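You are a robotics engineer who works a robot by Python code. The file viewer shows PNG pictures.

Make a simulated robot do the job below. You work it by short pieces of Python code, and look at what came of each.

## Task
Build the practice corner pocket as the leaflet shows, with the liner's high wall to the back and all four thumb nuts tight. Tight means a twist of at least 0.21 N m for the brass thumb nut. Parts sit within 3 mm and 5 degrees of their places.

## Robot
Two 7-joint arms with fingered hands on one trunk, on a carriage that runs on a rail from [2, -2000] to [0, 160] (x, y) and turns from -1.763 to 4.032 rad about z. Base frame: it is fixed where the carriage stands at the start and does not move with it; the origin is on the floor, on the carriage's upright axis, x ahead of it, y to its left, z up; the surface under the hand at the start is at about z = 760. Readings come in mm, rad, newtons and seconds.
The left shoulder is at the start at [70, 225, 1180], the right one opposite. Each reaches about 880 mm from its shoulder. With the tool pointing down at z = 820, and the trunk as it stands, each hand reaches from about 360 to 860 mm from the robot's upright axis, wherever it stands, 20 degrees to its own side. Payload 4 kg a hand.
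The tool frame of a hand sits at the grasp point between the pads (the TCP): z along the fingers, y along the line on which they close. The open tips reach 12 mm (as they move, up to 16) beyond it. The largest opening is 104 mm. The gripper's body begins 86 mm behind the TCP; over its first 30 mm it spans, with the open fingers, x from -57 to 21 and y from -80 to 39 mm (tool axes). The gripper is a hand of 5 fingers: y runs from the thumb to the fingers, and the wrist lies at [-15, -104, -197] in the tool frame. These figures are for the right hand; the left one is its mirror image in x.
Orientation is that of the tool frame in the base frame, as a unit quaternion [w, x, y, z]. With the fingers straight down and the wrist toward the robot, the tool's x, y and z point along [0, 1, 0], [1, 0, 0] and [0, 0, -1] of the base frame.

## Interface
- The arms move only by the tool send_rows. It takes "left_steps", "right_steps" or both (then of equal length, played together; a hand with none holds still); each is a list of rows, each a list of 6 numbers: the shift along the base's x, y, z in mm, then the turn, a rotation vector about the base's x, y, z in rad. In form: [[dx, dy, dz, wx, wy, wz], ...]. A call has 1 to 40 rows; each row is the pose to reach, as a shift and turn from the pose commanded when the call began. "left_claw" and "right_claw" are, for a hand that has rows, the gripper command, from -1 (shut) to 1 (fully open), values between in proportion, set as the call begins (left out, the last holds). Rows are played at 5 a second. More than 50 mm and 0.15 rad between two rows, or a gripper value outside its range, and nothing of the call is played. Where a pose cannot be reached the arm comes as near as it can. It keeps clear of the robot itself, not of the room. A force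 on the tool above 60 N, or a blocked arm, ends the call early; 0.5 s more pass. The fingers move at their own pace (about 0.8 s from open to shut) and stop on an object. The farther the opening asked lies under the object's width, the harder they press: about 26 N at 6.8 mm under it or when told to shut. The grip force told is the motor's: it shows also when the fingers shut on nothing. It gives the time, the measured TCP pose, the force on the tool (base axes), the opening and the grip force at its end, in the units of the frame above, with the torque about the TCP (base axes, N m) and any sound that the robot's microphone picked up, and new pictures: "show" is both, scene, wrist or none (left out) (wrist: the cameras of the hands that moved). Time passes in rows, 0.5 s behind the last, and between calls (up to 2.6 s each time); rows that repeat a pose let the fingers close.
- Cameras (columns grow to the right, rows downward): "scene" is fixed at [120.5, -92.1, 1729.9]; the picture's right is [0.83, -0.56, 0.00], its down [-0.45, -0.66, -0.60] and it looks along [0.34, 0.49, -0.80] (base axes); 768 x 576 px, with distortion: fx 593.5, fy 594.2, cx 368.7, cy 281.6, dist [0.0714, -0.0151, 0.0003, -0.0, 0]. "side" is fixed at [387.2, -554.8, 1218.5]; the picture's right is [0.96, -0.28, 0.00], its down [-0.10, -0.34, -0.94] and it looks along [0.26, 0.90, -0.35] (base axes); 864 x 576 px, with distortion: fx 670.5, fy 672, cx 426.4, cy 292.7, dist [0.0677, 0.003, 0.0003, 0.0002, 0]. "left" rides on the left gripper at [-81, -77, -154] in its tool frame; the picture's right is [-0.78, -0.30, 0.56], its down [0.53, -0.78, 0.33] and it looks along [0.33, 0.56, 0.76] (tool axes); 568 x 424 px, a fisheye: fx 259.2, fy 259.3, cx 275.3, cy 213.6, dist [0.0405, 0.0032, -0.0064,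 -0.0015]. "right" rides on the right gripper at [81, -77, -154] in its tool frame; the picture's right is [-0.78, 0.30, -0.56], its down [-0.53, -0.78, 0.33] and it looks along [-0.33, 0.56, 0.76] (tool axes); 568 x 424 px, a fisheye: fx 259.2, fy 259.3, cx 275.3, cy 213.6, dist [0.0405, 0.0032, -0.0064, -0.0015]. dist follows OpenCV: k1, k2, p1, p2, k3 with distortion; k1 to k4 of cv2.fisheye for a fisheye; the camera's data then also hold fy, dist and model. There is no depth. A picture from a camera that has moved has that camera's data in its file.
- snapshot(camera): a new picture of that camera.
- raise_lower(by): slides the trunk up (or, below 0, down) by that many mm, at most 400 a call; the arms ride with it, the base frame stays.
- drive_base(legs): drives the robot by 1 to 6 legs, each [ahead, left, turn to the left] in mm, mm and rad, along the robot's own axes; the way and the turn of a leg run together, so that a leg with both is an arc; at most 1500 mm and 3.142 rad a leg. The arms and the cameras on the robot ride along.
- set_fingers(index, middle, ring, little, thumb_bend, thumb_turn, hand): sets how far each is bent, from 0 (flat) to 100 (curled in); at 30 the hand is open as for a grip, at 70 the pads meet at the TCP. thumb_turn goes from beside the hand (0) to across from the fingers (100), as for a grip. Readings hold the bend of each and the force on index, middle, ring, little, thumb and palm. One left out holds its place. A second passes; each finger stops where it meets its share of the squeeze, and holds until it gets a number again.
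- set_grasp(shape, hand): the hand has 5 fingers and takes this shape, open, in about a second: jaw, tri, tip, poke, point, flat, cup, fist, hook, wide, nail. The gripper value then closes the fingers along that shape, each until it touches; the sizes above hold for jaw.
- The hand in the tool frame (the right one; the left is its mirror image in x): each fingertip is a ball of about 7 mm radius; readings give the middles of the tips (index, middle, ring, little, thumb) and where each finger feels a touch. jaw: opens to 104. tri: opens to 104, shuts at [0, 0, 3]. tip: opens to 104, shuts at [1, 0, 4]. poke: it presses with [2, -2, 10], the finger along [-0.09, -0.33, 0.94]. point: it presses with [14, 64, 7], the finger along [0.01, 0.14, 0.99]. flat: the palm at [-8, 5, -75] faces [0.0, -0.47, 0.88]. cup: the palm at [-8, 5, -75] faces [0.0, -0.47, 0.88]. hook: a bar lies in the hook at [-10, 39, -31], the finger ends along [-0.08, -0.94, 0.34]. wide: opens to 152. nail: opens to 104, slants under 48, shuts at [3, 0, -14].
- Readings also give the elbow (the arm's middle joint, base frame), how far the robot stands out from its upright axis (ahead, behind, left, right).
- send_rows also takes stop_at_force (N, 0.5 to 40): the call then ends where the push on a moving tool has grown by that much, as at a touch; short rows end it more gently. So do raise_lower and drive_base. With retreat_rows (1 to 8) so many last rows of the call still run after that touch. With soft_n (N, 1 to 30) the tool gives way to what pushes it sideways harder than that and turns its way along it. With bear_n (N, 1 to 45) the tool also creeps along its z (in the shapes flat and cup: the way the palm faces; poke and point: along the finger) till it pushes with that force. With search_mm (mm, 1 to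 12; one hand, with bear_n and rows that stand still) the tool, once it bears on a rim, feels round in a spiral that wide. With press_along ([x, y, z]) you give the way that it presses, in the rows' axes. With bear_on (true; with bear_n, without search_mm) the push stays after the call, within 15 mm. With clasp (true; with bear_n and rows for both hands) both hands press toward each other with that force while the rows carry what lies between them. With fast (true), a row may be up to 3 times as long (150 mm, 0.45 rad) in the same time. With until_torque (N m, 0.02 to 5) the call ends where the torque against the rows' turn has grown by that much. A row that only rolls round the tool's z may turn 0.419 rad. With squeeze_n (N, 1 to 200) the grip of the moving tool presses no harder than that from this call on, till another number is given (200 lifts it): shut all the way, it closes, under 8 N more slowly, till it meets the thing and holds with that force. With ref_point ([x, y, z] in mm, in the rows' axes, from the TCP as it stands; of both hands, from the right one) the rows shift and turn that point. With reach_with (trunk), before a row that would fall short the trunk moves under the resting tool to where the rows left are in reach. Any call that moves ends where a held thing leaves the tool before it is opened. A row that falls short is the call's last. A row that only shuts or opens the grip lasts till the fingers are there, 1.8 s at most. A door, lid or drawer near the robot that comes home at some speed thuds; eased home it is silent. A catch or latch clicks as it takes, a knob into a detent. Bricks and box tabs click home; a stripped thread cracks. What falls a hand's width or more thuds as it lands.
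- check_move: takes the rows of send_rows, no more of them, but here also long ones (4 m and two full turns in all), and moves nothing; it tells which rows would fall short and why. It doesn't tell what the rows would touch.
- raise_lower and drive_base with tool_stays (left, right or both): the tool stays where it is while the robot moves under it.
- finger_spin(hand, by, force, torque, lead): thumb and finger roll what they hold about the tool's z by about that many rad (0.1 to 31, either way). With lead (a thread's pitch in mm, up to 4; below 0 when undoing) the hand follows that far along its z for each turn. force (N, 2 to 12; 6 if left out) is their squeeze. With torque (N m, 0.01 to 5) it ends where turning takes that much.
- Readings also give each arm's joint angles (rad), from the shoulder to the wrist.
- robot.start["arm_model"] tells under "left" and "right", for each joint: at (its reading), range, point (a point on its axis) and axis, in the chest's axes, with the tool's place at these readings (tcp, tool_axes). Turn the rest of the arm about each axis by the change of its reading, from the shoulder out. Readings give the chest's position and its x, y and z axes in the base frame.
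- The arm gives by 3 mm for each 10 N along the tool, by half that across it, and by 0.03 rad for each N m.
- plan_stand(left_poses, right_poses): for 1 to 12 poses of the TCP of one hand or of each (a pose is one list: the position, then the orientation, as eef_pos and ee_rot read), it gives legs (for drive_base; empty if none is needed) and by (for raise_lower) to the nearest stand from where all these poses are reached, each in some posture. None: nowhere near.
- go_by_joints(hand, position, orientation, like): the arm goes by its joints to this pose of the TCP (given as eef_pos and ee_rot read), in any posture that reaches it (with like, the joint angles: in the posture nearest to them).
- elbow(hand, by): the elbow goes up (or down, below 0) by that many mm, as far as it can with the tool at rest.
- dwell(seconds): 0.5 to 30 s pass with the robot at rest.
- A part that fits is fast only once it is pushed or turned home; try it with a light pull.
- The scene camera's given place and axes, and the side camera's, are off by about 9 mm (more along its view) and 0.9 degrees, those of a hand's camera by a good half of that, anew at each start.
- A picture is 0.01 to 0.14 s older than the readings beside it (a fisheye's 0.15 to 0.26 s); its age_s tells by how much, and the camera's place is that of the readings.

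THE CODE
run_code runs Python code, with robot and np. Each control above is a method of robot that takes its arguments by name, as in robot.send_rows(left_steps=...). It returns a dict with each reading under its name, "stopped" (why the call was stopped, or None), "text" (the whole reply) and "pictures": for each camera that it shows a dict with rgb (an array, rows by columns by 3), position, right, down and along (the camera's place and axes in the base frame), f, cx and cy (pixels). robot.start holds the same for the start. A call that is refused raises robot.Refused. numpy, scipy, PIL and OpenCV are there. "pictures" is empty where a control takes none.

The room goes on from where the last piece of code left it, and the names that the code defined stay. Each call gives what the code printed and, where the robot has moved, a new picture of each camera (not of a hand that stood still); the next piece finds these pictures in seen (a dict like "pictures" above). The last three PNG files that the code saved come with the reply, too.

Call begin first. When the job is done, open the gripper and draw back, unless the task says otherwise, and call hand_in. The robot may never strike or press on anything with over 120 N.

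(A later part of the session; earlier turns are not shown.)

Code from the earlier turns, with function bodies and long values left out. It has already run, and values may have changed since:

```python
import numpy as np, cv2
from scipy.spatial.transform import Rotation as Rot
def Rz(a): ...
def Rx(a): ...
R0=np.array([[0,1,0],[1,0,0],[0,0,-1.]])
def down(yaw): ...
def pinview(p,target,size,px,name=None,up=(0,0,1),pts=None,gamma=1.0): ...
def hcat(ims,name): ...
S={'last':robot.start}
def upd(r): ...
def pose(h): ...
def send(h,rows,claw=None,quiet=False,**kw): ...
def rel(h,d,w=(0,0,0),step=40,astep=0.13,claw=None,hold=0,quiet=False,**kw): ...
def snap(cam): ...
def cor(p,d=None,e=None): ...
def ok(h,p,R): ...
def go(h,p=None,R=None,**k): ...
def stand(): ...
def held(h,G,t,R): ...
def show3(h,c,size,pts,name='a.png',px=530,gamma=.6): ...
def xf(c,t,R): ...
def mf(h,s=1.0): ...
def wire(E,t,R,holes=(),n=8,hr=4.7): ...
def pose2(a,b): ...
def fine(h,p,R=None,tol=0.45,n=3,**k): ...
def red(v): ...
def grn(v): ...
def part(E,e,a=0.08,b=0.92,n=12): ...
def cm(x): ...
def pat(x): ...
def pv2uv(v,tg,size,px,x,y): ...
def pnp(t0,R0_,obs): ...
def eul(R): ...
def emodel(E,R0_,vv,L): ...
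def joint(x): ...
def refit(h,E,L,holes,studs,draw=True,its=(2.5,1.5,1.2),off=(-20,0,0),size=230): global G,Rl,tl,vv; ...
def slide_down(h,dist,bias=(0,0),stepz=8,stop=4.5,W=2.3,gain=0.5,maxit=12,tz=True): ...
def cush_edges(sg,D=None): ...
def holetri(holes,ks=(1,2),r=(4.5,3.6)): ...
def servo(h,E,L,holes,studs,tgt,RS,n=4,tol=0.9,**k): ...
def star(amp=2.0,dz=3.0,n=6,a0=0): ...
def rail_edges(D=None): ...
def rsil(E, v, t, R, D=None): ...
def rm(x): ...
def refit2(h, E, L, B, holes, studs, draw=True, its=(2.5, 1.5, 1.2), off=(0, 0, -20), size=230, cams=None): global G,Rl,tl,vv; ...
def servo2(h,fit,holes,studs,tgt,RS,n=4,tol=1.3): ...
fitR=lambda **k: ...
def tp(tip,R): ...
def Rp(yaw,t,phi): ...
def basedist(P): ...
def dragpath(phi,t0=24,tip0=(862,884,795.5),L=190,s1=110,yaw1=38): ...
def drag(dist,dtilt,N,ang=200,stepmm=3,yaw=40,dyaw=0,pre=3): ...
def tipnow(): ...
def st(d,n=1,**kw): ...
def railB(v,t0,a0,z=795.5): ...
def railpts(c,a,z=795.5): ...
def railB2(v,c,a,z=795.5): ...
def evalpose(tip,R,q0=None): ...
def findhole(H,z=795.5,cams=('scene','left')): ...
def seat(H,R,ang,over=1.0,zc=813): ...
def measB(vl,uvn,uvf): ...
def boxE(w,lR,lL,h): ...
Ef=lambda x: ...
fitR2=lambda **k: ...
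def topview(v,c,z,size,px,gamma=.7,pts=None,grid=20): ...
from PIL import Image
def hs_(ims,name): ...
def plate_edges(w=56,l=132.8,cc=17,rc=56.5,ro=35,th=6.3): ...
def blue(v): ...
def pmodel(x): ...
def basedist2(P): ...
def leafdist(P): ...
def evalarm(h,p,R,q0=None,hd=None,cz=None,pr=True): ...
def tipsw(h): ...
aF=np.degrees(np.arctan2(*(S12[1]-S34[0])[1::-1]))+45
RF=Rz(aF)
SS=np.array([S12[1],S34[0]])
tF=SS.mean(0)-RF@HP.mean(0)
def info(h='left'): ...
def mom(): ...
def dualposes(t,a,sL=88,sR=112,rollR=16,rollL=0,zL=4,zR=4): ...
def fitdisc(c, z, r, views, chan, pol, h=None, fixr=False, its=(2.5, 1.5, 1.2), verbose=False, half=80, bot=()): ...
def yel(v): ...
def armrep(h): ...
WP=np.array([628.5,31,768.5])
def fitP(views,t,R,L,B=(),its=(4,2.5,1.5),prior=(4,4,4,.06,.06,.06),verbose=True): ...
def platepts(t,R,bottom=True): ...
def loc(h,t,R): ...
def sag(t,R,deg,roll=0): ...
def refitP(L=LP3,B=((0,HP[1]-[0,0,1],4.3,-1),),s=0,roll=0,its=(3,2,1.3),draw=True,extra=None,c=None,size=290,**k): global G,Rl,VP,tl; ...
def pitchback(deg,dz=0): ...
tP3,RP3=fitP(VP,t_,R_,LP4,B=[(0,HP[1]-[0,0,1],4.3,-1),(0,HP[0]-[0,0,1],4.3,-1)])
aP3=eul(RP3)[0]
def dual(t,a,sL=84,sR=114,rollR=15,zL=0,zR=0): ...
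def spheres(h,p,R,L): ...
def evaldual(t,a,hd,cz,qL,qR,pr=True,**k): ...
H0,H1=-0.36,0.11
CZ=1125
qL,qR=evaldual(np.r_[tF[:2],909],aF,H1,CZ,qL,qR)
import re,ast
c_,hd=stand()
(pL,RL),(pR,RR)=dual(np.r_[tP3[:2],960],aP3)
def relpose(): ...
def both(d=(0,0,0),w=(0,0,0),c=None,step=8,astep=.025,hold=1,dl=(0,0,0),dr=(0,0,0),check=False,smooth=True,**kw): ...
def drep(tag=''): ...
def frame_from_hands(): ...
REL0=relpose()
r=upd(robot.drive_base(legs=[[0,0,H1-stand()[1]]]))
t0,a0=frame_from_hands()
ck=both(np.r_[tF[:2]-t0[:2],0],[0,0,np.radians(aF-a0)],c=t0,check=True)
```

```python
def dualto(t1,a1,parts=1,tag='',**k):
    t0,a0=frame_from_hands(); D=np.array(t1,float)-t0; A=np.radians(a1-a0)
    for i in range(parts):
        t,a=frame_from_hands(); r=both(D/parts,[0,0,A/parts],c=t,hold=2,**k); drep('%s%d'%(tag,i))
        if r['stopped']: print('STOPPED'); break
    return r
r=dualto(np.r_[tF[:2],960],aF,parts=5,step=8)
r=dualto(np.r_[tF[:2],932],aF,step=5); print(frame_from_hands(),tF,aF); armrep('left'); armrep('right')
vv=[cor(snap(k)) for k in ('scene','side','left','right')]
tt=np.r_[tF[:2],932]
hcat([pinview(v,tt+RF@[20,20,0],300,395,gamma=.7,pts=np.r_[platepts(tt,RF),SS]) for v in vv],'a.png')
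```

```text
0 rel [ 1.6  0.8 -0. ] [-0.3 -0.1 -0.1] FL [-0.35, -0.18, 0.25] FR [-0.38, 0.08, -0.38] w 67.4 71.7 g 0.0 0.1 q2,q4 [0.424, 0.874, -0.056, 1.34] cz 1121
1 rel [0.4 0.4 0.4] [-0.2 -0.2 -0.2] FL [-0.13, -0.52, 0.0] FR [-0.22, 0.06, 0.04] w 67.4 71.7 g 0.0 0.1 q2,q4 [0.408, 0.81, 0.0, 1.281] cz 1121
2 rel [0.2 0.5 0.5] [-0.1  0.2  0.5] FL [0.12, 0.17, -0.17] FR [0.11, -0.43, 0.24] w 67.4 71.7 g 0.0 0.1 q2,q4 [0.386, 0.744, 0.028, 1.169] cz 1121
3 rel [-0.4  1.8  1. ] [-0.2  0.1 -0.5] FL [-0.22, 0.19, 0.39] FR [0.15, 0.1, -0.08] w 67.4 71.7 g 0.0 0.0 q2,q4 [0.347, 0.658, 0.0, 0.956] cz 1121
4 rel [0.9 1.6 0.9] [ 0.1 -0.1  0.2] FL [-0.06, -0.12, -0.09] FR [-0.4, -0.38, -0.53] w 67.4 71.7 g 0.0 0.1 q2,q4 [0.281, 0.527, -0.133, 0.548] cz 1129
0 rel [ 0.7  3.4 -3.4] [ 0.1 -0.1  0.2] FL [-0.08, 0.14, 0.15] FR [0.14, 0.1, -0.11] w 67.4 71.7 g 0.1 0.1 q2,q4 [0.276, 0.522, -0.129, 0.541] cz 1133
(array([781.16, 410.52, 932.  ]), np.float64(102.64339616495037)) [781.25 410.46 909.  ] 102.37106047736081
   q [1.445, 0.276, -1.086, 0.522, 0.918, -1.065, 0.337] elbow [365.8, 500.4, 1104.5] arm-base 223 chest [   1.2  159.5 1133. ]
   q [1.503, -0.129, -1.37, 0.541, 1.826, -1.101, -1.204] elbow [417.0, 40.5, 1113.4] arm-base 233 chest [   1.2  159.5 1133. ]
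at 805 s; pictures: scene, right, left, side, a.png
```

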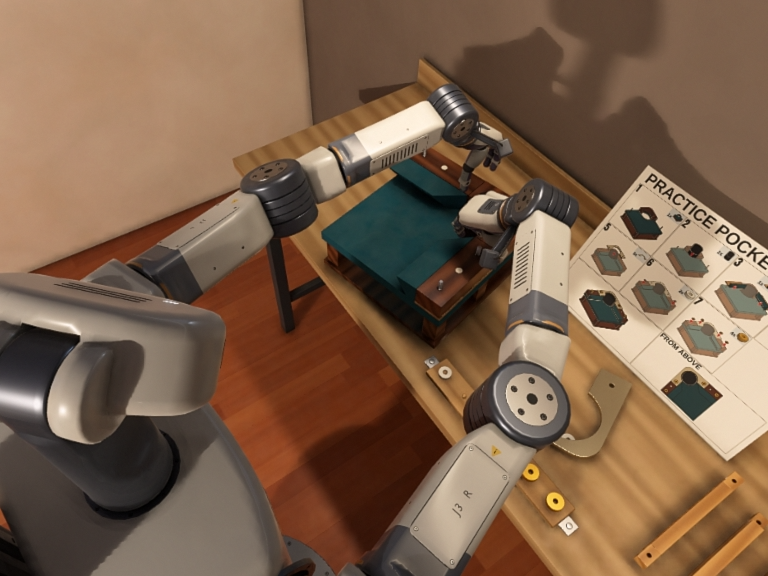

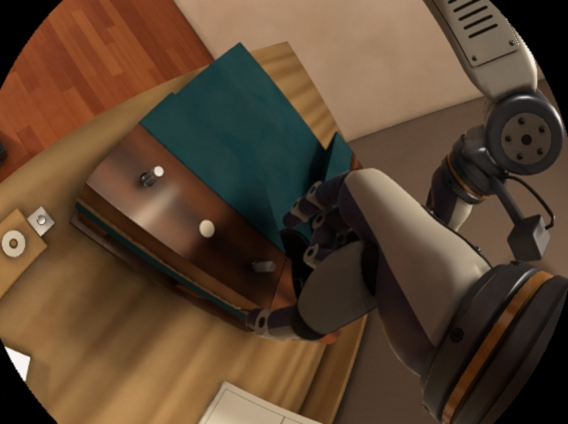

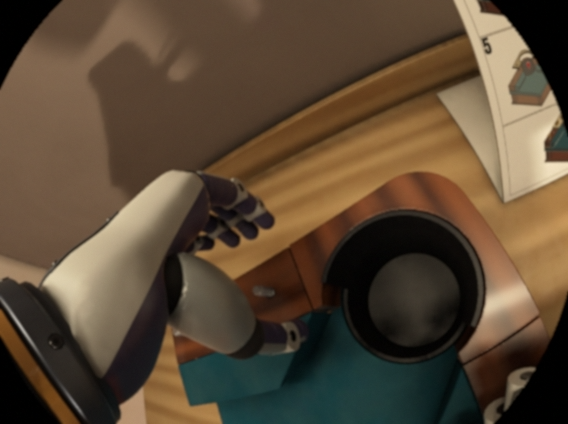

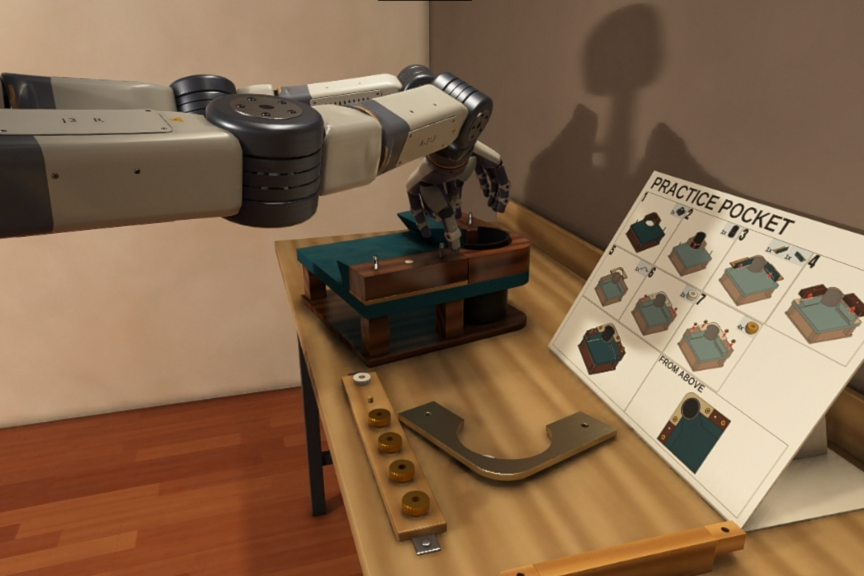

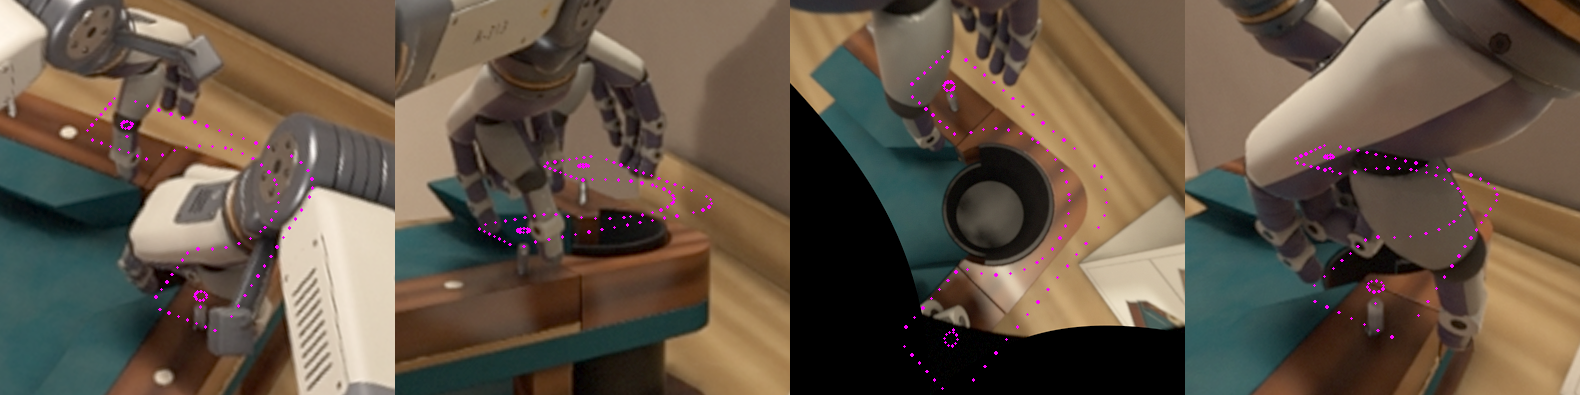

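```python
r=dualto(np.r_[tF[:2],960],aF,step=8)
r=dualto(np.r_[t0[:2],960],a0,parts=2,step=10)
r=upd(robot.drive_base(legs=[[0,0,H0-stand()[1]]])); print(r['stopped'],stand()); drep('turned')
r=dualto(np.r_[tP3[:2],860],aP3,step=12); armrep('left'); armrep('right')
(pL,RL),(pR,RR)=dual(np.r_[tP3[:2],797],aP3)
r=go('left',pL,RL,step=12,hold=2,stop_at_force=4); armrep('left')
r=go('right',pR,RR,step=12,hold=2,stop_at_force=4); armrep('right')
print((tipsw('left')[[0,1,2,4]]-tP3)@RP3); print((tipsw('right')[[0,4]]-tP3)@RP3)
vv=[cor(snap(k)) for k in ('side','left','right')]
TT=np.r_[tipsw('left')[[0,1,2,4]],tipsw('right')[[0,4]]]
hcat([pinview(vv[0],tP3+RP3@[20,20,10],290,530,gamma=.7,pts=np.r_[platepts(tP3,RP3),TT]),pinview(vv[1],pL-[0,0,20],140,530,gamma=.7,pts=np.r_[platepts(tP3,RP3),TT]),pinview(vv[2],pR-[0,0,20],140,530,gamma=.7,pts=np.r_[platepts(tP3,RP3),TT])],'a.png')
```

```text
0 rel [ 2.4 -0.9  0. ] [ 0.1 -0.1  0.2] FL [-0.27, 0.09, 0.39] FR [0.02, -0.37, -0.19] w 67.4 71.7 g 0.0 0.0 q2,q4 [0.269, 0.508, -0.131, 0.545] cz 1133
0 rel [ 2.7 -0.6 -0.7] [ 0.2 -0.   0.1] FL [0.23, -0.01, 0.07] FR [0.04, 0.15, -0.01] w 67.4 71.7 g 0.1 0.1 q2,q4 [0.4, 0.791, 0.024, 1.241] cz 1128
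1 rel [0.8 2.3 0.4] [-0.3 -0.2 -0.3] FL [-0.21, -0.02, -0.07] FR [0.22, -0.26, 0.31] w 67.4 71.7 g 0.0 0.2 q2,q4 [0.417, 0.929, -0.117, 1.36] cz 1128
None (array([  -0.4,  158.5, 1128.9]), np.float64(-0.361099813169573))
turned rel [0.2 2.5 0. ] [-0.2  0.1 -0.3] FL [0.1, -0.7, 0.1] FR [0.3, -0.2, 0.2] w 67.4 71.7 g 0.0 0.0 q2,q4 [0.415, 0.927, -0.115, 1.361] cz 1129
0 rel [ 0.7 -0.2 -1.1] [-0.2 -0.2 -0.3] FL [-0.07, 0.13, -0.72] FR [-0.06, -0.11, -0.39] w 67.4 71.7 g 0.2 0.0 q2,q4 [0.403, 0.881, -0.145, 1.304] cz 1132
   q [1.204, 0.403, -0.946, 0.881, 1.346, -1.143, -0.576] elbow [470.5, 346.5, 1028.5] arm-base 128 chest [   0.5  158.4 1132. ]
   q [1.422, -0.145, -1.634, 1.304, 0.799, -1.199, 0.806] elbow [315.5, -130.9, 1082.0] arm-base 225 chest [   0.5  158.4 1132. ]
t=822.4 left p=[747.3  54.5 796.5] yaw,ry,rx=[-69.85   0.13  -0.09] F=[0.3 0.3 0. ] T=[-0.03 -0.03  0.02] w=67.4 g=0.0 ff=[0.0, 0.0, 0.0, 0.1, 0.0, 0.0] stop=None
   > left joints allow a turn about the tool's z of: [0.349, -0.524]
   q [1.124, 0.356, -0.934, 0.782, 1.337, -1.049, -0.674] elbow [458.0, 336.6, 1001.1] arm-base 98 chest [   0.5  158.2 1132. ]
t=825.6 right p=[592.2 145.6 795.8] yaw,ry,rx=[ 20.31  -0.21 -14.97] F=[-0.9 -0.2 -0.7] T=[0.02 0.01 0.03] w=71.7 g=0.0 ff=[0.0, 0.0, 0.1, 0.0, 0.0, 0.1] stop=None
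   > right joints allow a turn about the tool's z of: [0.698, -1.222]
   q [1.258, -0.148, -1.632, 1.244, 0.634, -1.148, 0.791] elbow [305.4, -123.1, 1028.4] arm-base 191 chest [   0.5  158.2 1132.4]
[[ 78.79 -70.3   19.71]
 [ 95.89 -69.82  20.17]
 [112.71 -71.72  24.12]
 [ 85.78  14.23  24.41]]
[[ 12.8  109.75  24.24]
 [-71.08 110.56  19.89]]
at 826 s; pictures: scene, right, left, side, a.png
```

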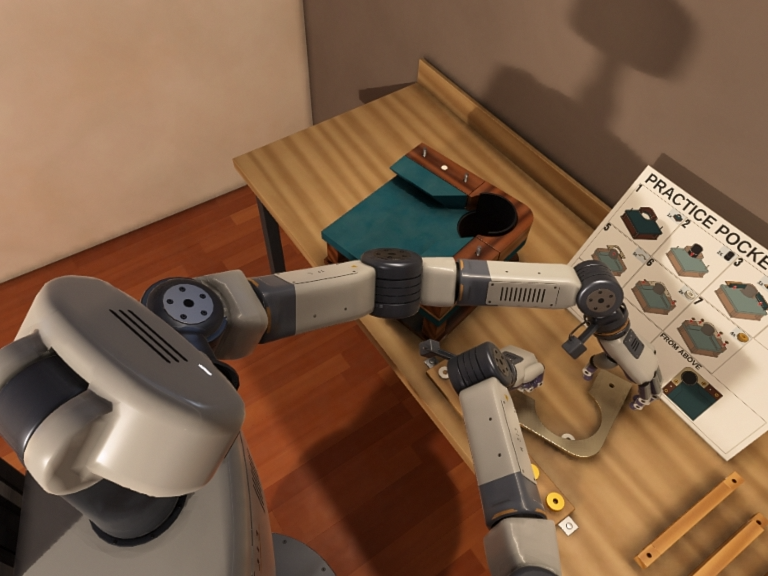

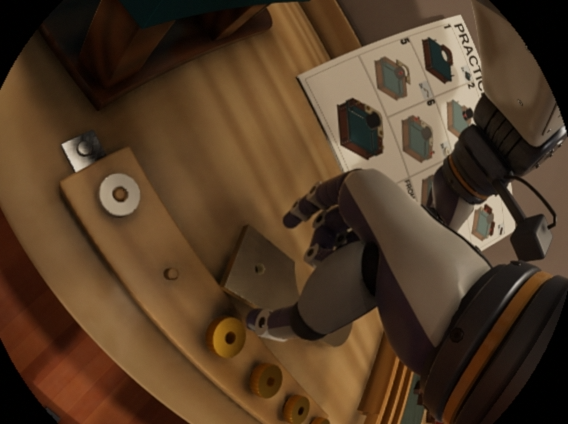

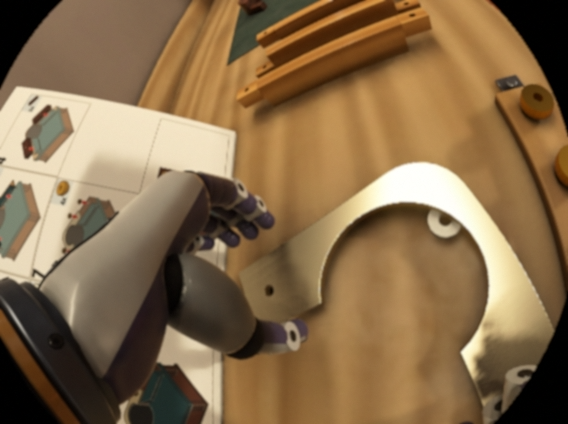

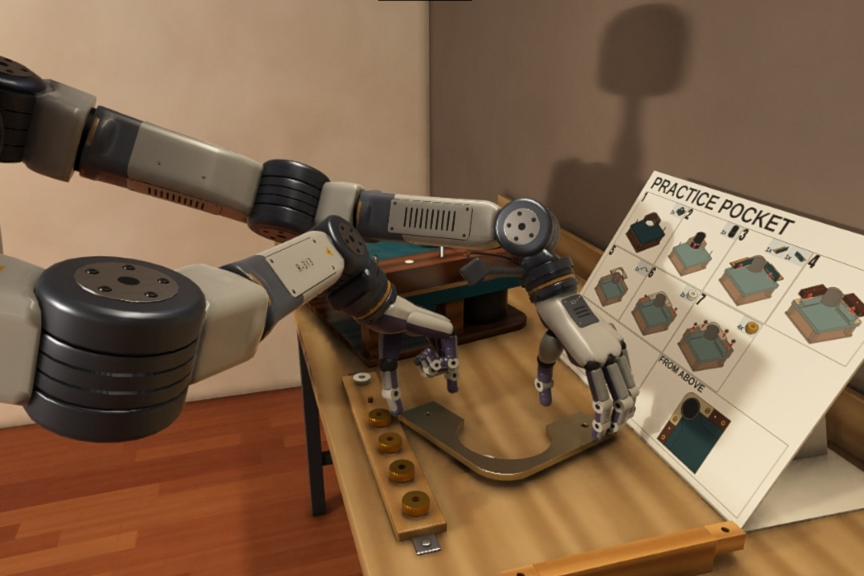

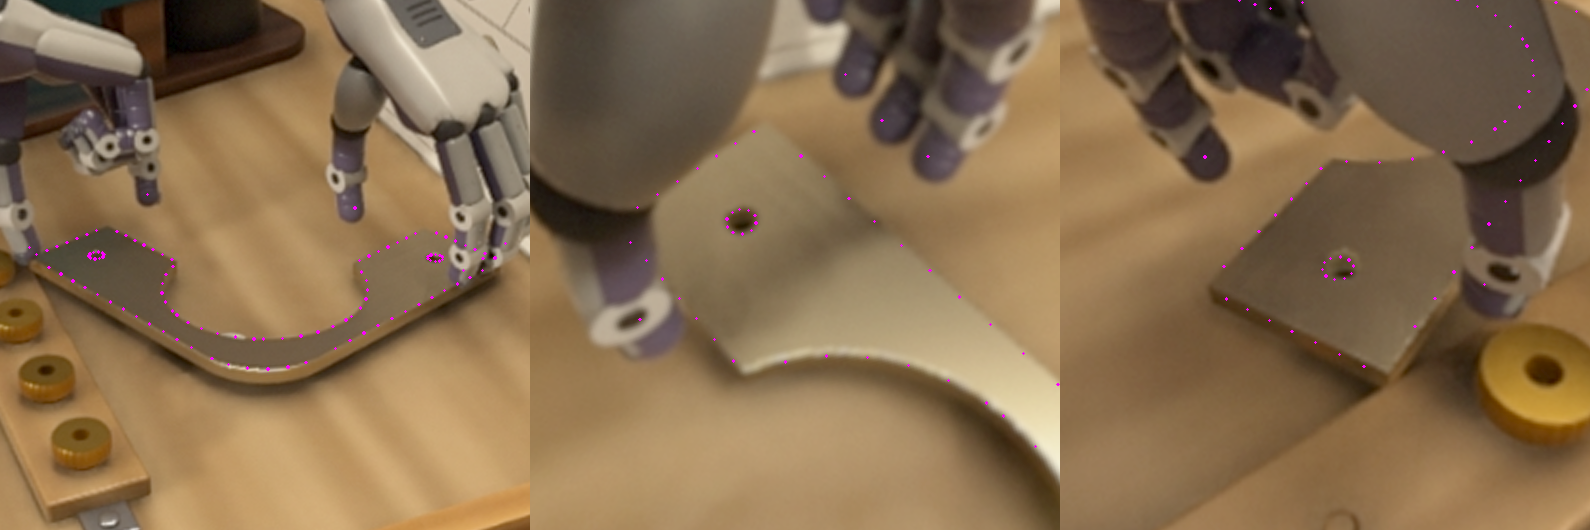

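```python
r=rel('right',[0,0,15],step=10,quiet=True)
r=rel('left',[0,0,-14],step=4,quiet=True,stop_at_force=3)
r=rel('left',[0,0,-14],step=1.5,stop_at_force=2); info()
r=send('left',[[0]*6]*8,claw=-0.6,squeeze_n=8); info(); print(((tipsw('left')[[0,1,2,4]]-tP3)@RP3).round(1))
G=pose('left'); tl,Rl=tP3.copy(),RP3.copy()
p=G[0]; c=np.r_[WP[:2],p[2]]; w=np.radians([0,0,-10.5])
rows=[list(np.r_[Rot.from_rotvec(w*f).apply(p-c)+c-p+np.array([3,0,1.5])*min(1,f*4),w*f]) for f in np.linspace(0,1,13)[1:]]
r=send('left',rows+[rows[-1]]*2); info()
t,R=held('left',G,tl,Rl); VP=[cor(snap(k)) for k in ('scene','side','left','right')]
hcat([pinview(v,t+R@[20,20,0],290,530,gamma=.7,pts=platepts(t,R)) for v in VP[:3]],'a.png')
```

```text
t=830.2 left p=[745.9  53.9 772.9] yaw,ry,rx=[-69.38   0.02  -0.11] F=[ 0.9  0.9 -0.3] T=[ 0.   -0.01  0.02] w=67.4 g=0.1 ff=[0.0, 0.6, 0.1, 0.0, 0.1, 0.0] stop=stopped in row 10 (left hand): the force on the tool changed by as much as was asked; the commanded pose now lies on the row's line, as far along as the tool got
   > left joints allow a turn about the tool's z of: [0.175, -0.873]
   > stopped in row 10 (left hand): the force on the tool changed by as much as was asked; the commanded pose now lies on the row's line, as far along as the tool got
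   tips [-5.9, 41.8, 2.9] [0.6, -42.9, 2.7] touch [[8.0, 42.7, 12.2]]
t=832.5 left p=[746.   53.8 773.1] yaw,ry,rx=[-69.38   0.02  -0.11] F=[-0.6  0.2  0.3] T=[-0.04 -0.02 -0.01] w=52.1 g=8.4 ff=[4.5, 2.5, 1.1, 0.0, 7.9, 0.1] stop=None
   > left joints allow a turn about the tool's z of: [0.175, -0.873]
   tips [-6.0, 33.3, 4.3] [-0.3, -34.8, 2.9] touch [[-7.0, 27.8, 3.7], [9.8, 28.5, 6.2], [27.6, 28.3, 1.1], [-0.2, -30.1, 3.6]]
[[ 78.7 -60.9  -4.7]
 [ 95.6 -60.8  -3.2]
 [112.3 -60.5   0.3]
 [ 84.1   7.1   0.2]]
t=835.5 left p=[749.3  31.3 773.4] yaw,ry,rx=[-80.13   0.     0.  ] F=[ 0.4  0.3 -1.8] T=[-0.02  0.01 -0.02] w=51.4 g=7.9 ff=[4.4, 2.2, 0.9, 0.1, 7.7, 0.0] stop=None
   > left joints allow a turn about the tool's z of: [0.0, -0.873]
   tips [-6.0, 33.3, 4.3] [-0.3, -34.8, 2.9] touch [[-6.5, 28.4, 4.0], [11.7, 28.2, 4.9], [27.9, 26.9, 1.3], [-0.4, -28.6, 2.3]]
at 835 s; pictures: scene, right, left, side, a.png
```

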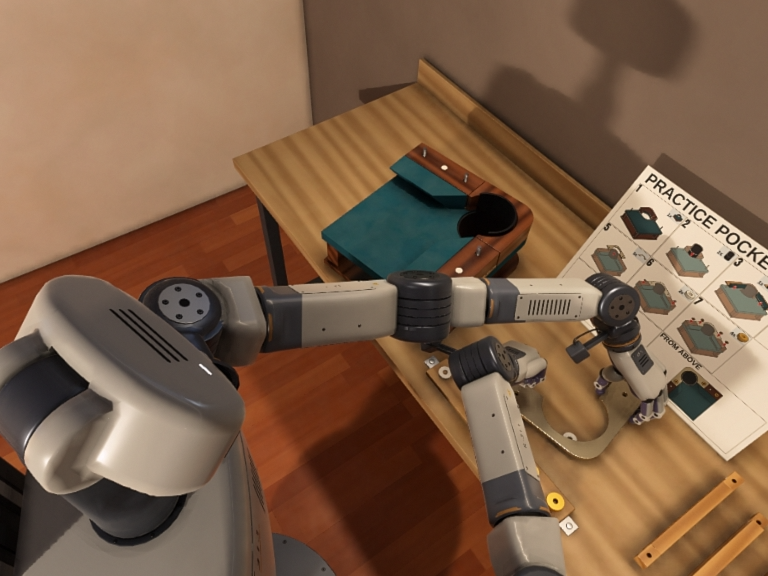

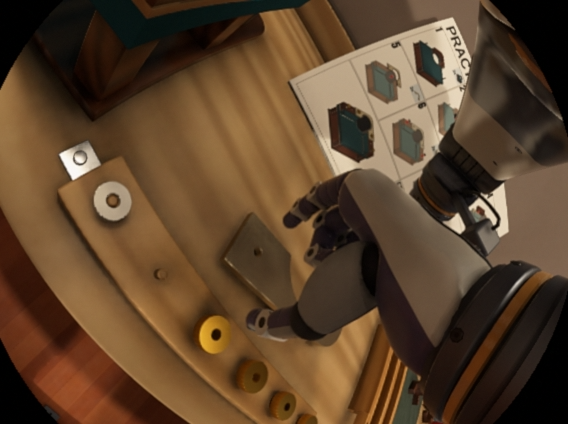

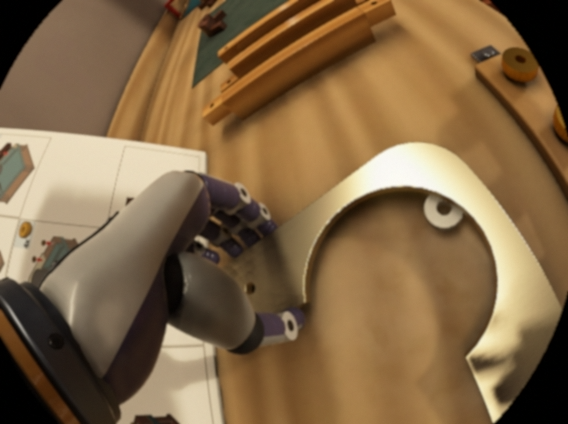

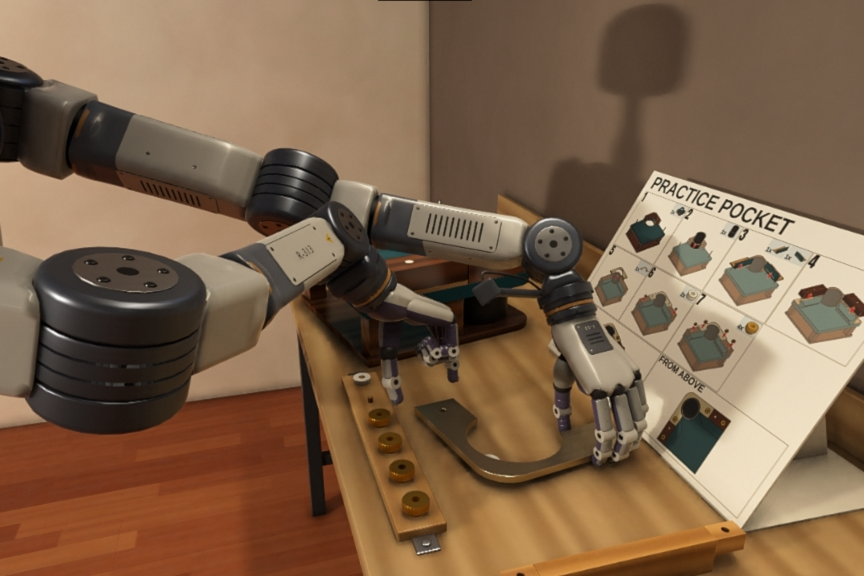

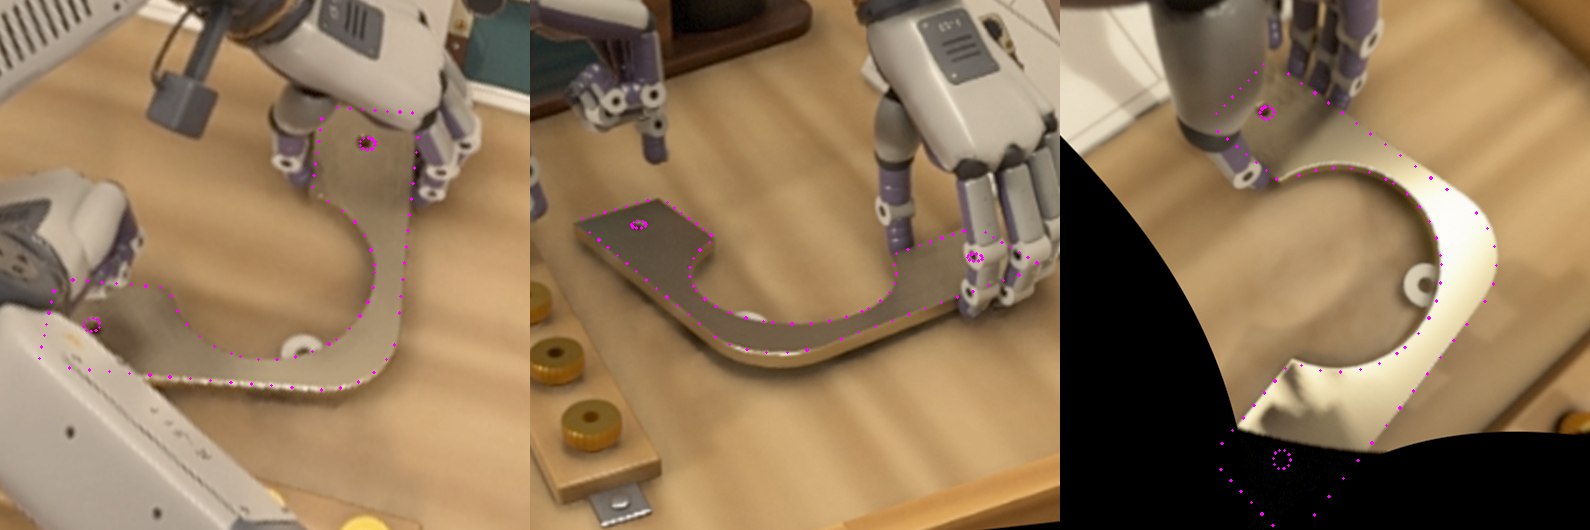

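```python
import inspect
for h in('left','right'): print(h,pose(h)[0],eul(pose(h)[1])); 
tcur,Rcur=held('left',G,tl,Rl); print(tcur,eul(Rcur))
vv={k:cor(snap(k)) for k in('scene','side','left','right')}
Image.fromarray(np.hstack([vv['scene']['rgb'],vv['side']['rgb']])).save('a.png')
Image.fromarray(np.hstack([vv['left']['rgb'],vv['right']['rgb']])).save('b.png')
pts=platepts(tcur,Rcur)
hcat([pinview(vv[k],tcur+[20,20,0],300,530,pts=pts,gamma=.6) for k in('left','side','right')],'c.png')
print(S['last']['text'])
```

```text
left [749.3  31.3 773.4] [  9.87   0.   180.  ]
right [593.  146.6 811. ] [110.25  14.97 179.79]
[661.41  44.3  774.6 ] [ 9.75  2.68 -2.72]
time: 835.5
left_eef_pos: [749.3, 31.3, 773.4]
left_ee_rot: [0.0, 0.996, 0.086, 0.0]
left_force: [0.4, 0.3, -1.8]
left_mean force: [0.21, -0.05, -0.37]
left_ft_torque: [-0.02, 0.01, -0.02]
left_grip_width: 51.4
left_gripper_force: 7.9
left_shape: jaw
left_bend: [50.0, 50.0, 50.0, 55.0, 50.0, 100.0]
left_finger forces: [4.4, 2.2, 0.9, 0.1, 7.7, 0.0]
left_fingertips: [[-6.0, 33.3, 4.3], [11.0, 33.2, 3.6], [27.8, 32.8, 0.9], [41.9, 30.0, -12.3], [-0.3, -34.8, 2.9]]
left_touch: [[-6.5, 28.4, 4.0], [11.7, 28.2, 4.9], [27.9, 26.9, 1.3], -, [-0.4, -28.6, 2.3]]
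left_joint angles: [1.215, 0.152, -0.869, 0.335, 1.436, -1.086, -1.115]
left_elbow: [460.5, 263.8, 1029.2]
right_eef_pos: [593.0, 146.6, 811.0]
right_ee_rot: [0.108, 0.567, 0.814, -0.073]
right_force: [-0.3, 0.3, -0.3]
right_mean force: [0.32, 0.31, 0.33]
right_ft_torque: [0.03, 0.0, 0.02]
right_grip_width: 71.7
right_gripper_force: 0.1
right_shape: tip
right_bend: [42.0, 93.0, 95.0, 96.0, 43.0, 100.0]
right_finger forces: [0.0, 0.0, 0.0, 0.0, 0.1, 0.1]
right_fingertips: [[-0.4, 41.2, 3.3], [-9.5, -4.3, -46.7], [-24.7, -6.4, -54.8], [-37.1, -8.6, -61.9], [-0.1, -42.8, 3.2]]
right_joint angles: [1.279, -0.143, -1.611, 1.264, 0.653, -1.175, 0.78]
right_elbow: [310.8, -123.5, 1037.7]
left joints allow a turn about the tool's z of: [0.0, -0.873]
trunk travel left (down, up): [-629.0, 311.0]
robot x, y, heading: [0.5, 159.4, -0.363]
stands out: [961.0, 228.0, 332.0, 2270.0]
chest position: [0.7, 158.2, 1132.4]
chest axes: [[0.9355, -0.3533, -0.0002], [0.3533, 0.9355, 0.0], [0.0002, 0.0, 1.0]]
at 835 s; pictures: a.png, b.png, c.png
```

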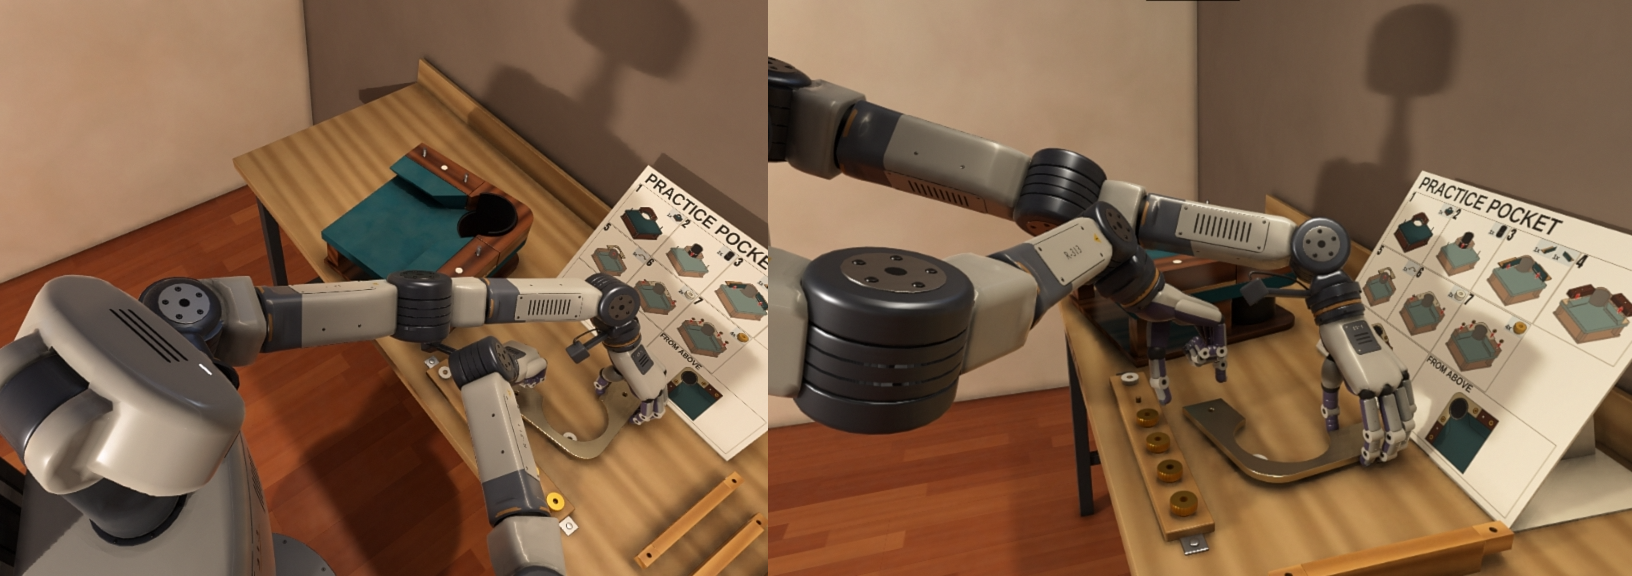

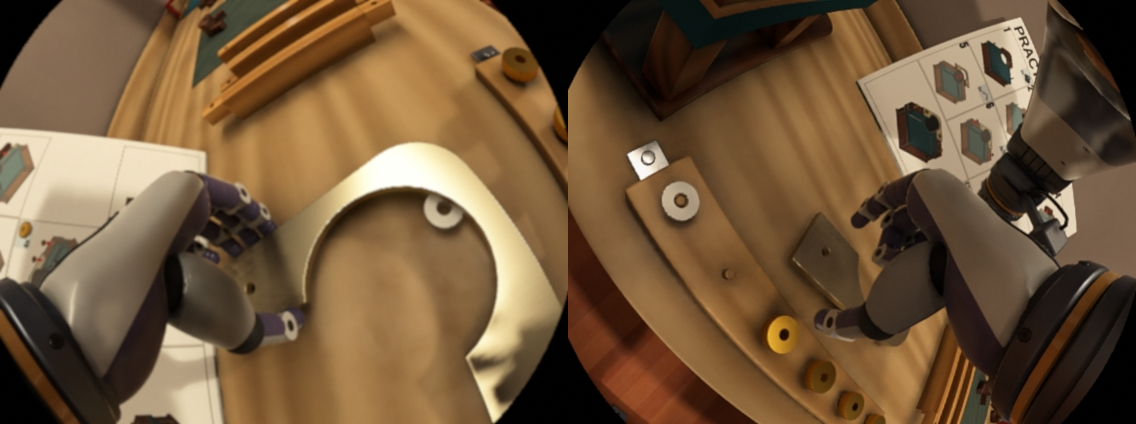

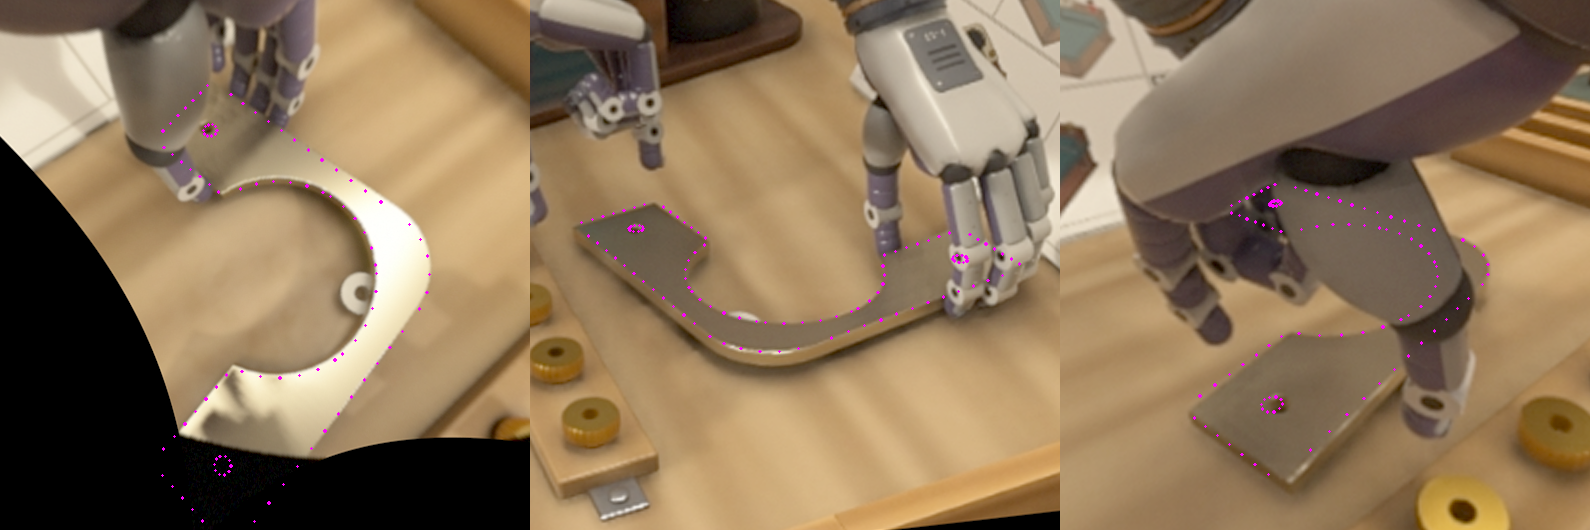

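```python
pR=tcur+Rcur@np.array([-27.8,114,0]); RR=Rz(9.75)@Rx(-15)@R0; print(pR)
go('right',[pR[0],pR[1],800],RR,step=15,hold=1)
go('right',[pR[0],pR[1],783],RR,step=6,hold=2,stop_at_force=4)
print(tipsw('right'))
vv=show3('right',pR,160,np.vstack([platepts(tcur,Rcur),tipsw('right')]))
```

```text
[614.51 151.78 770.49]
CHECK right [614.51 151.78 800.  ] right hand would fall short: row 1 (row 1: the arm would meet the other arm; short by 3.0 mm and 0.017 rad; the last pose is in reach with the trunk moved by 50.0 mm; with reach_with the robot looks for a place from which the rows are in reach)
Traceback (most recent call last):
  File "code167", line 2, in <module>
    go('right',[pR[0],pR[1],800],RR,step=15,hold=1)
    ~~^^^^^^^^^^^^^^^^^^^^^^^^^^^^^^^^^^^^^^^^^^^^^
  File "code18", line 9, in go
    assert ok(h,p0 if p is None else p,Rr if R is None else R),'not in reach'
           ~~^^^^^^^^^^^^^^^^^^^^^^^^^^^^^^^^^^^^^^^^^^^^^^^^^
AssertionError: not in reach
at 835 s; pictures: scene, side
```

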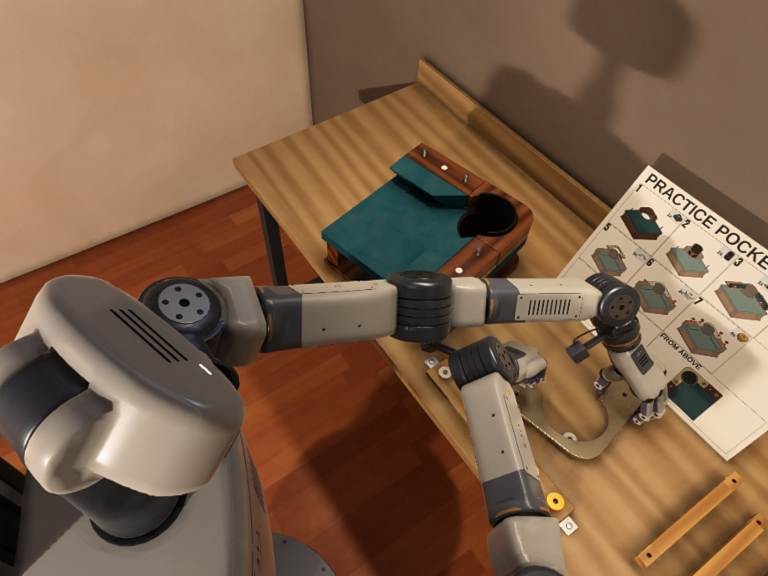

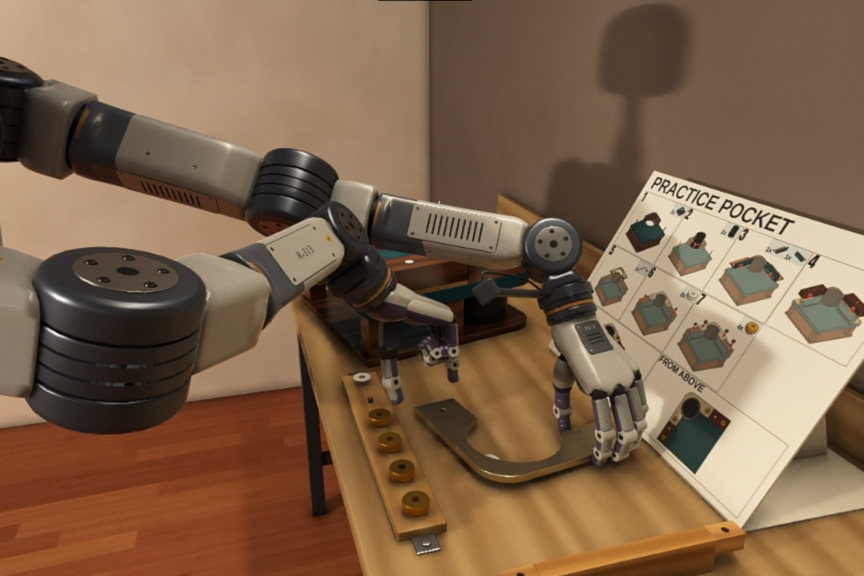

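```python
qL=np.array(S['last']['left_joint angles']); qRR=np.array(S['last']['right_joint angles'])
for a in (9.75,15,20):
    evaldual(np.array([661.4,44.3,772]),a,-.363,1132,qL,qRR)
for roll in (15,20,25):
  for sR in (114,106):
    for z in (800,785,772):
        p=tcur+Rcur@np.array([-27.8,sR,0]); print(roll,sR,z,end=' '); print(ok('right',[p[0],p[1],z],Rz(9.75)@Rx(-roll)@R0))
```

```text
hd -0.36 a 10 err 0 0 L [ 1.21  0.16 -0.87  0.37  1.43 -1.09 -1.1 ] R [ 1.22 -0.28 -1.63  1.    0.59 -1.17  0.88] gap -15 (17,10) base 79 32 leaf 33
hd -0.36 a 15 err 0 0 L [ 1.15  0.25 -0.89  0.55  1.38 -1.05 -0.91] R [ 1.22 -0.22 -1.64  1.1   0.6  -1.14  0.84] gap 15 (17,10) base 58 55 leaf 30
hd -0.36 a 20 err 0 0 L [ 1.11  0.3  -0.9   0.68  1.33 -1.01 -0.75] R [ 1.22 -0.16 -1.65  1.19  0.62 -1.1   0.78] gap 31 (11,7) base 46 77 leaf 29
15 114 800 CHECK right [614.51 151.78 800.  ] right hand would fall short: row 1 (row 1: the arm would meet the other arm; short by 3.0 mm and 0.017 rad; the last pose is in reach with the trunk moved by 50.0 mm; with reach_with the robot looks for a place from which the rows are in reach)
False
15 114 785 True
15 114 772 True
15 106 800 True
15 106 785 True
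15 106 772 True
20 114 800 CHECK right [614.51 151.78 800.  ] right hand would fall short: row 2 (row 2: the arm would meet the other arm; short by 10.0 mm and 0.087 rad; the last pose is in reach with the trunk moved by 50.0 mm; with reach_with the robot looks for a place from which the rows are in reach)
False
20 114 785 CHECK right [614.51 151.78 785.  ] right hand would fall short: row 2 (row 2: the arm would meet the other arm; short by 12.0 mm and 0.07 rad; the last pose is in reach with the trunk moved by -250.0 mm; with reach_with the robot looks for a place from which the rows are in reach)
False
20 114 772 CHECK right [614.51 151.78 772.  ] right hand would fall short: row 2 (row 2: the arm would meet the other arm; short by 10.0 mm and 0.052 rad; the last pose is in reach with the trunk moved by -300.0 mm; with reach_with the robot looks for a place from which the rows are in reach)
False
20 106 800 CHECK right [615.88 143.91 800.  ] right hand would fall short: row 2 (row 2: the arm would meet the other arm; short by 8.0 mm and 0.052 rad; the last pose is in reach with the trunk moved by 50.0 mm; with reach_with the robot looks for a place from which the rows are in reach)
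False
20 106 785 CHECK right [615.88 143.91 785.  ] right hand would fall short: row 2 (row 2: the arm would meet the other arm; short by 7.0 mm and 0.035 rad; the last pose is in reach with the trunk moved by 50.0 mm; with reach_with the robot looks for a place from which the rows are in reach)
False
20 106 772 True
25 114 800 CHECK right [614.51 151.78 800.  ] right hand would fall short: row 1, 2 (row 1: the arm would meet the other arm; short by 3.0 mm and 0.035 rad; the last pose is in reach with the trunk moved by -250.0 mm; with reach_with the robot looks for a place from which the rows are in reach)
False
25 114 785 CHECK right [614.51 151.78 785.  ] right hand would fall short: row 1, 2 (row 1: the arm would meet the other arm; short by 4.0 mm and 0.017 rad; the last pose is in reach with the trunk moved by -250.0 mm; with reach_with the robot looks for a place from which the rows are in reach)
False
25 114 772 CHECK right [614.51 151.78 772.  ] right hand would fall short: row 2 (row 2: the arm would meet the other arm; short by 24.0 mm and 0.14 rad; the last pose is in reach with the trunk moved by -300.0 mm; with reach_with the robot looks for a place from which the rows are in reach)
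False
25 106 800 CHECK right [615.88 143.91 800.  ] right hand would fall short: row 2 (row 2: the arm would meet the other arm; short by 14.0 mm and 0.14 rad; the last pose is in reach with the trunk moved by -250.0 mm; with reach_with the robot looks for a place from which the rows are in reach)
False
25 106 785 CHECK right [615.88 143.91 785.  ] right hand would fall short: row 2 (row 2: the arm would meet the other arm; short by 16.0 mm and 0.122 rad; the last pose is in reach with the trunk moved by -250.0 mm; with reach_with the robot looks for a place from which the rows are in reach)
False
25 106 772 CHECK right [615.88 143.91 772.  ] right hand would fall short: row 2 (row 2: the arm would meet the other arm; short by 14.0 mm and 0.087 rad; the last pose is in reach with the trunk moved by -300.0 mm; with reach_with the robot looks for a place from which the rows are in reach)
False
at 835 s; pictures: scene, side
```

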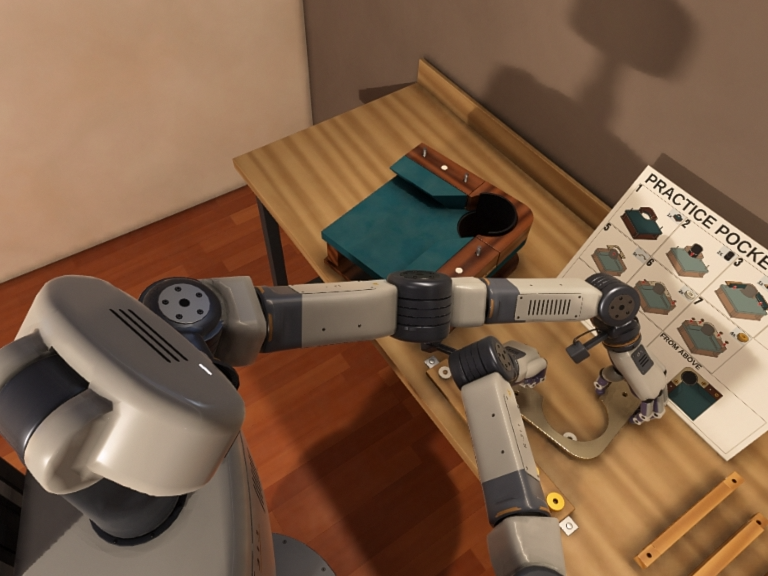

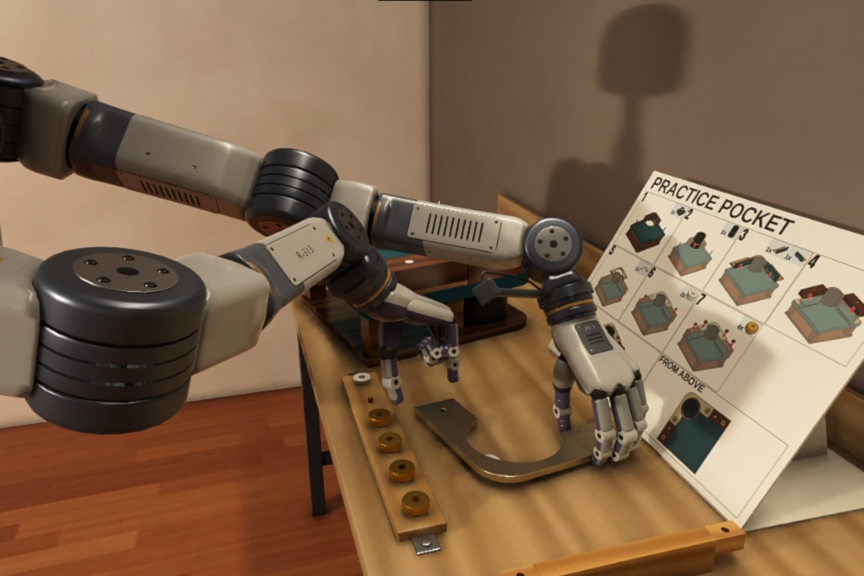

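```python
def chkpath(PL,PR,pr=True):
    a={}
    for h,P_ in(('left',PL),('right',PR)):
        p0,R0h=pose(h); a[h+'_steps']=[list(map(float,np.r_[p-p0,Rot.from_matrix(R@R0h.T).as_rotvec()])) for p,R in P_]
    t=robot.check_move(**a)['text']; 
    if pr: print(t[:600].split('\ntime')[0])
    return t
pl0,Rl0=pose('left')
for sR,roll in((114,15),(110,14),(108,12)):
    p=tcur+Rcur@np.array([-27.8,sR,0]); RR=Rz(9.75)@Rx(-roll)@R0
    PR=[(np.array([p[0]-3,p[1]-3,795]),RR),(np.array([p[0],p[1],785]),RR),(np.array([p[0],p[1],771]),RR)]; PL=[(pl0,Rl0)]*3
    c=np.array([661.4,44.3,0]); pg=PR[-1][0]
    for dz,da,dx,dy in((15,0,0,0),(30,0,0,0),(45,5,0,0),(60,10,0,0),(100,10,0,0),(150,10,0,0),(188,10,0,0)):
        f=lambda q:Rz(da)@(q-c)+c+[dx,dy,dz]
        PL.append((f(pl0),Rz(da)@Rl0)); PR.append((f(pg),Rz(da)@RR))
    print(sR,roll); chkpath(PL,PR)
```

```text
114 15
every row is in reach
left fingertips at the last pose, as now bent (base frame): [[757.0, 14.0, 957.0], [773.0, 20.0, 957.0], [789.0, 26.0, 960.0], [801.0, 33.0, 973.0], [740.0, 80.0, 958.0]]
right fingertips at the last pose, as now bent (base frame): [[635.0, 155.0, 955.0], [590.0, 144.0, 1007.0], [592.0, 130.0, 1019.0], [595.0, 121.0, 1029.0], [555.0, 126.0, 956.0]]
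110 14
every row is in reach
left fingertips at the last pose, as now bent (base frame): [[757.0, 14.0, 957.0], [773.0, 20.0, 957.0], [789.0, 26.0, 960.0], [801.0, 33.0, 973.0], [740.0, 80.0, 958.0]]
right fingertips at the last pose, as now bent (base frame): [[637.0, 151.0, 955.0], [592.0, 139.0, 1007.0], [594.0, 125.0, 1018.0], [596.0, 116.0, 1028.0], [557.0, 123.0, 956.0]]
108 12
every row is in reach
left fingertips at the last pose, as now bent (base frame): [[757.0, 14.0, 957.0], [773.0, 20.0, 957.0], [789.0, 26.0, 960.0], [801.0, 33.0, 973.0], [740.0, 80.0, 958.0]]
right fingertips at the last pose, as now bent (base frame): [[637.0, 149.0, 955.0], [593.0, 136.0, 1007.0], [595.0, 122.0, 1018.0], [598.0, 112.0, 1027.0], [557.0, 121.0, 956.0]]
at 835 s; pictures: scene, side
```

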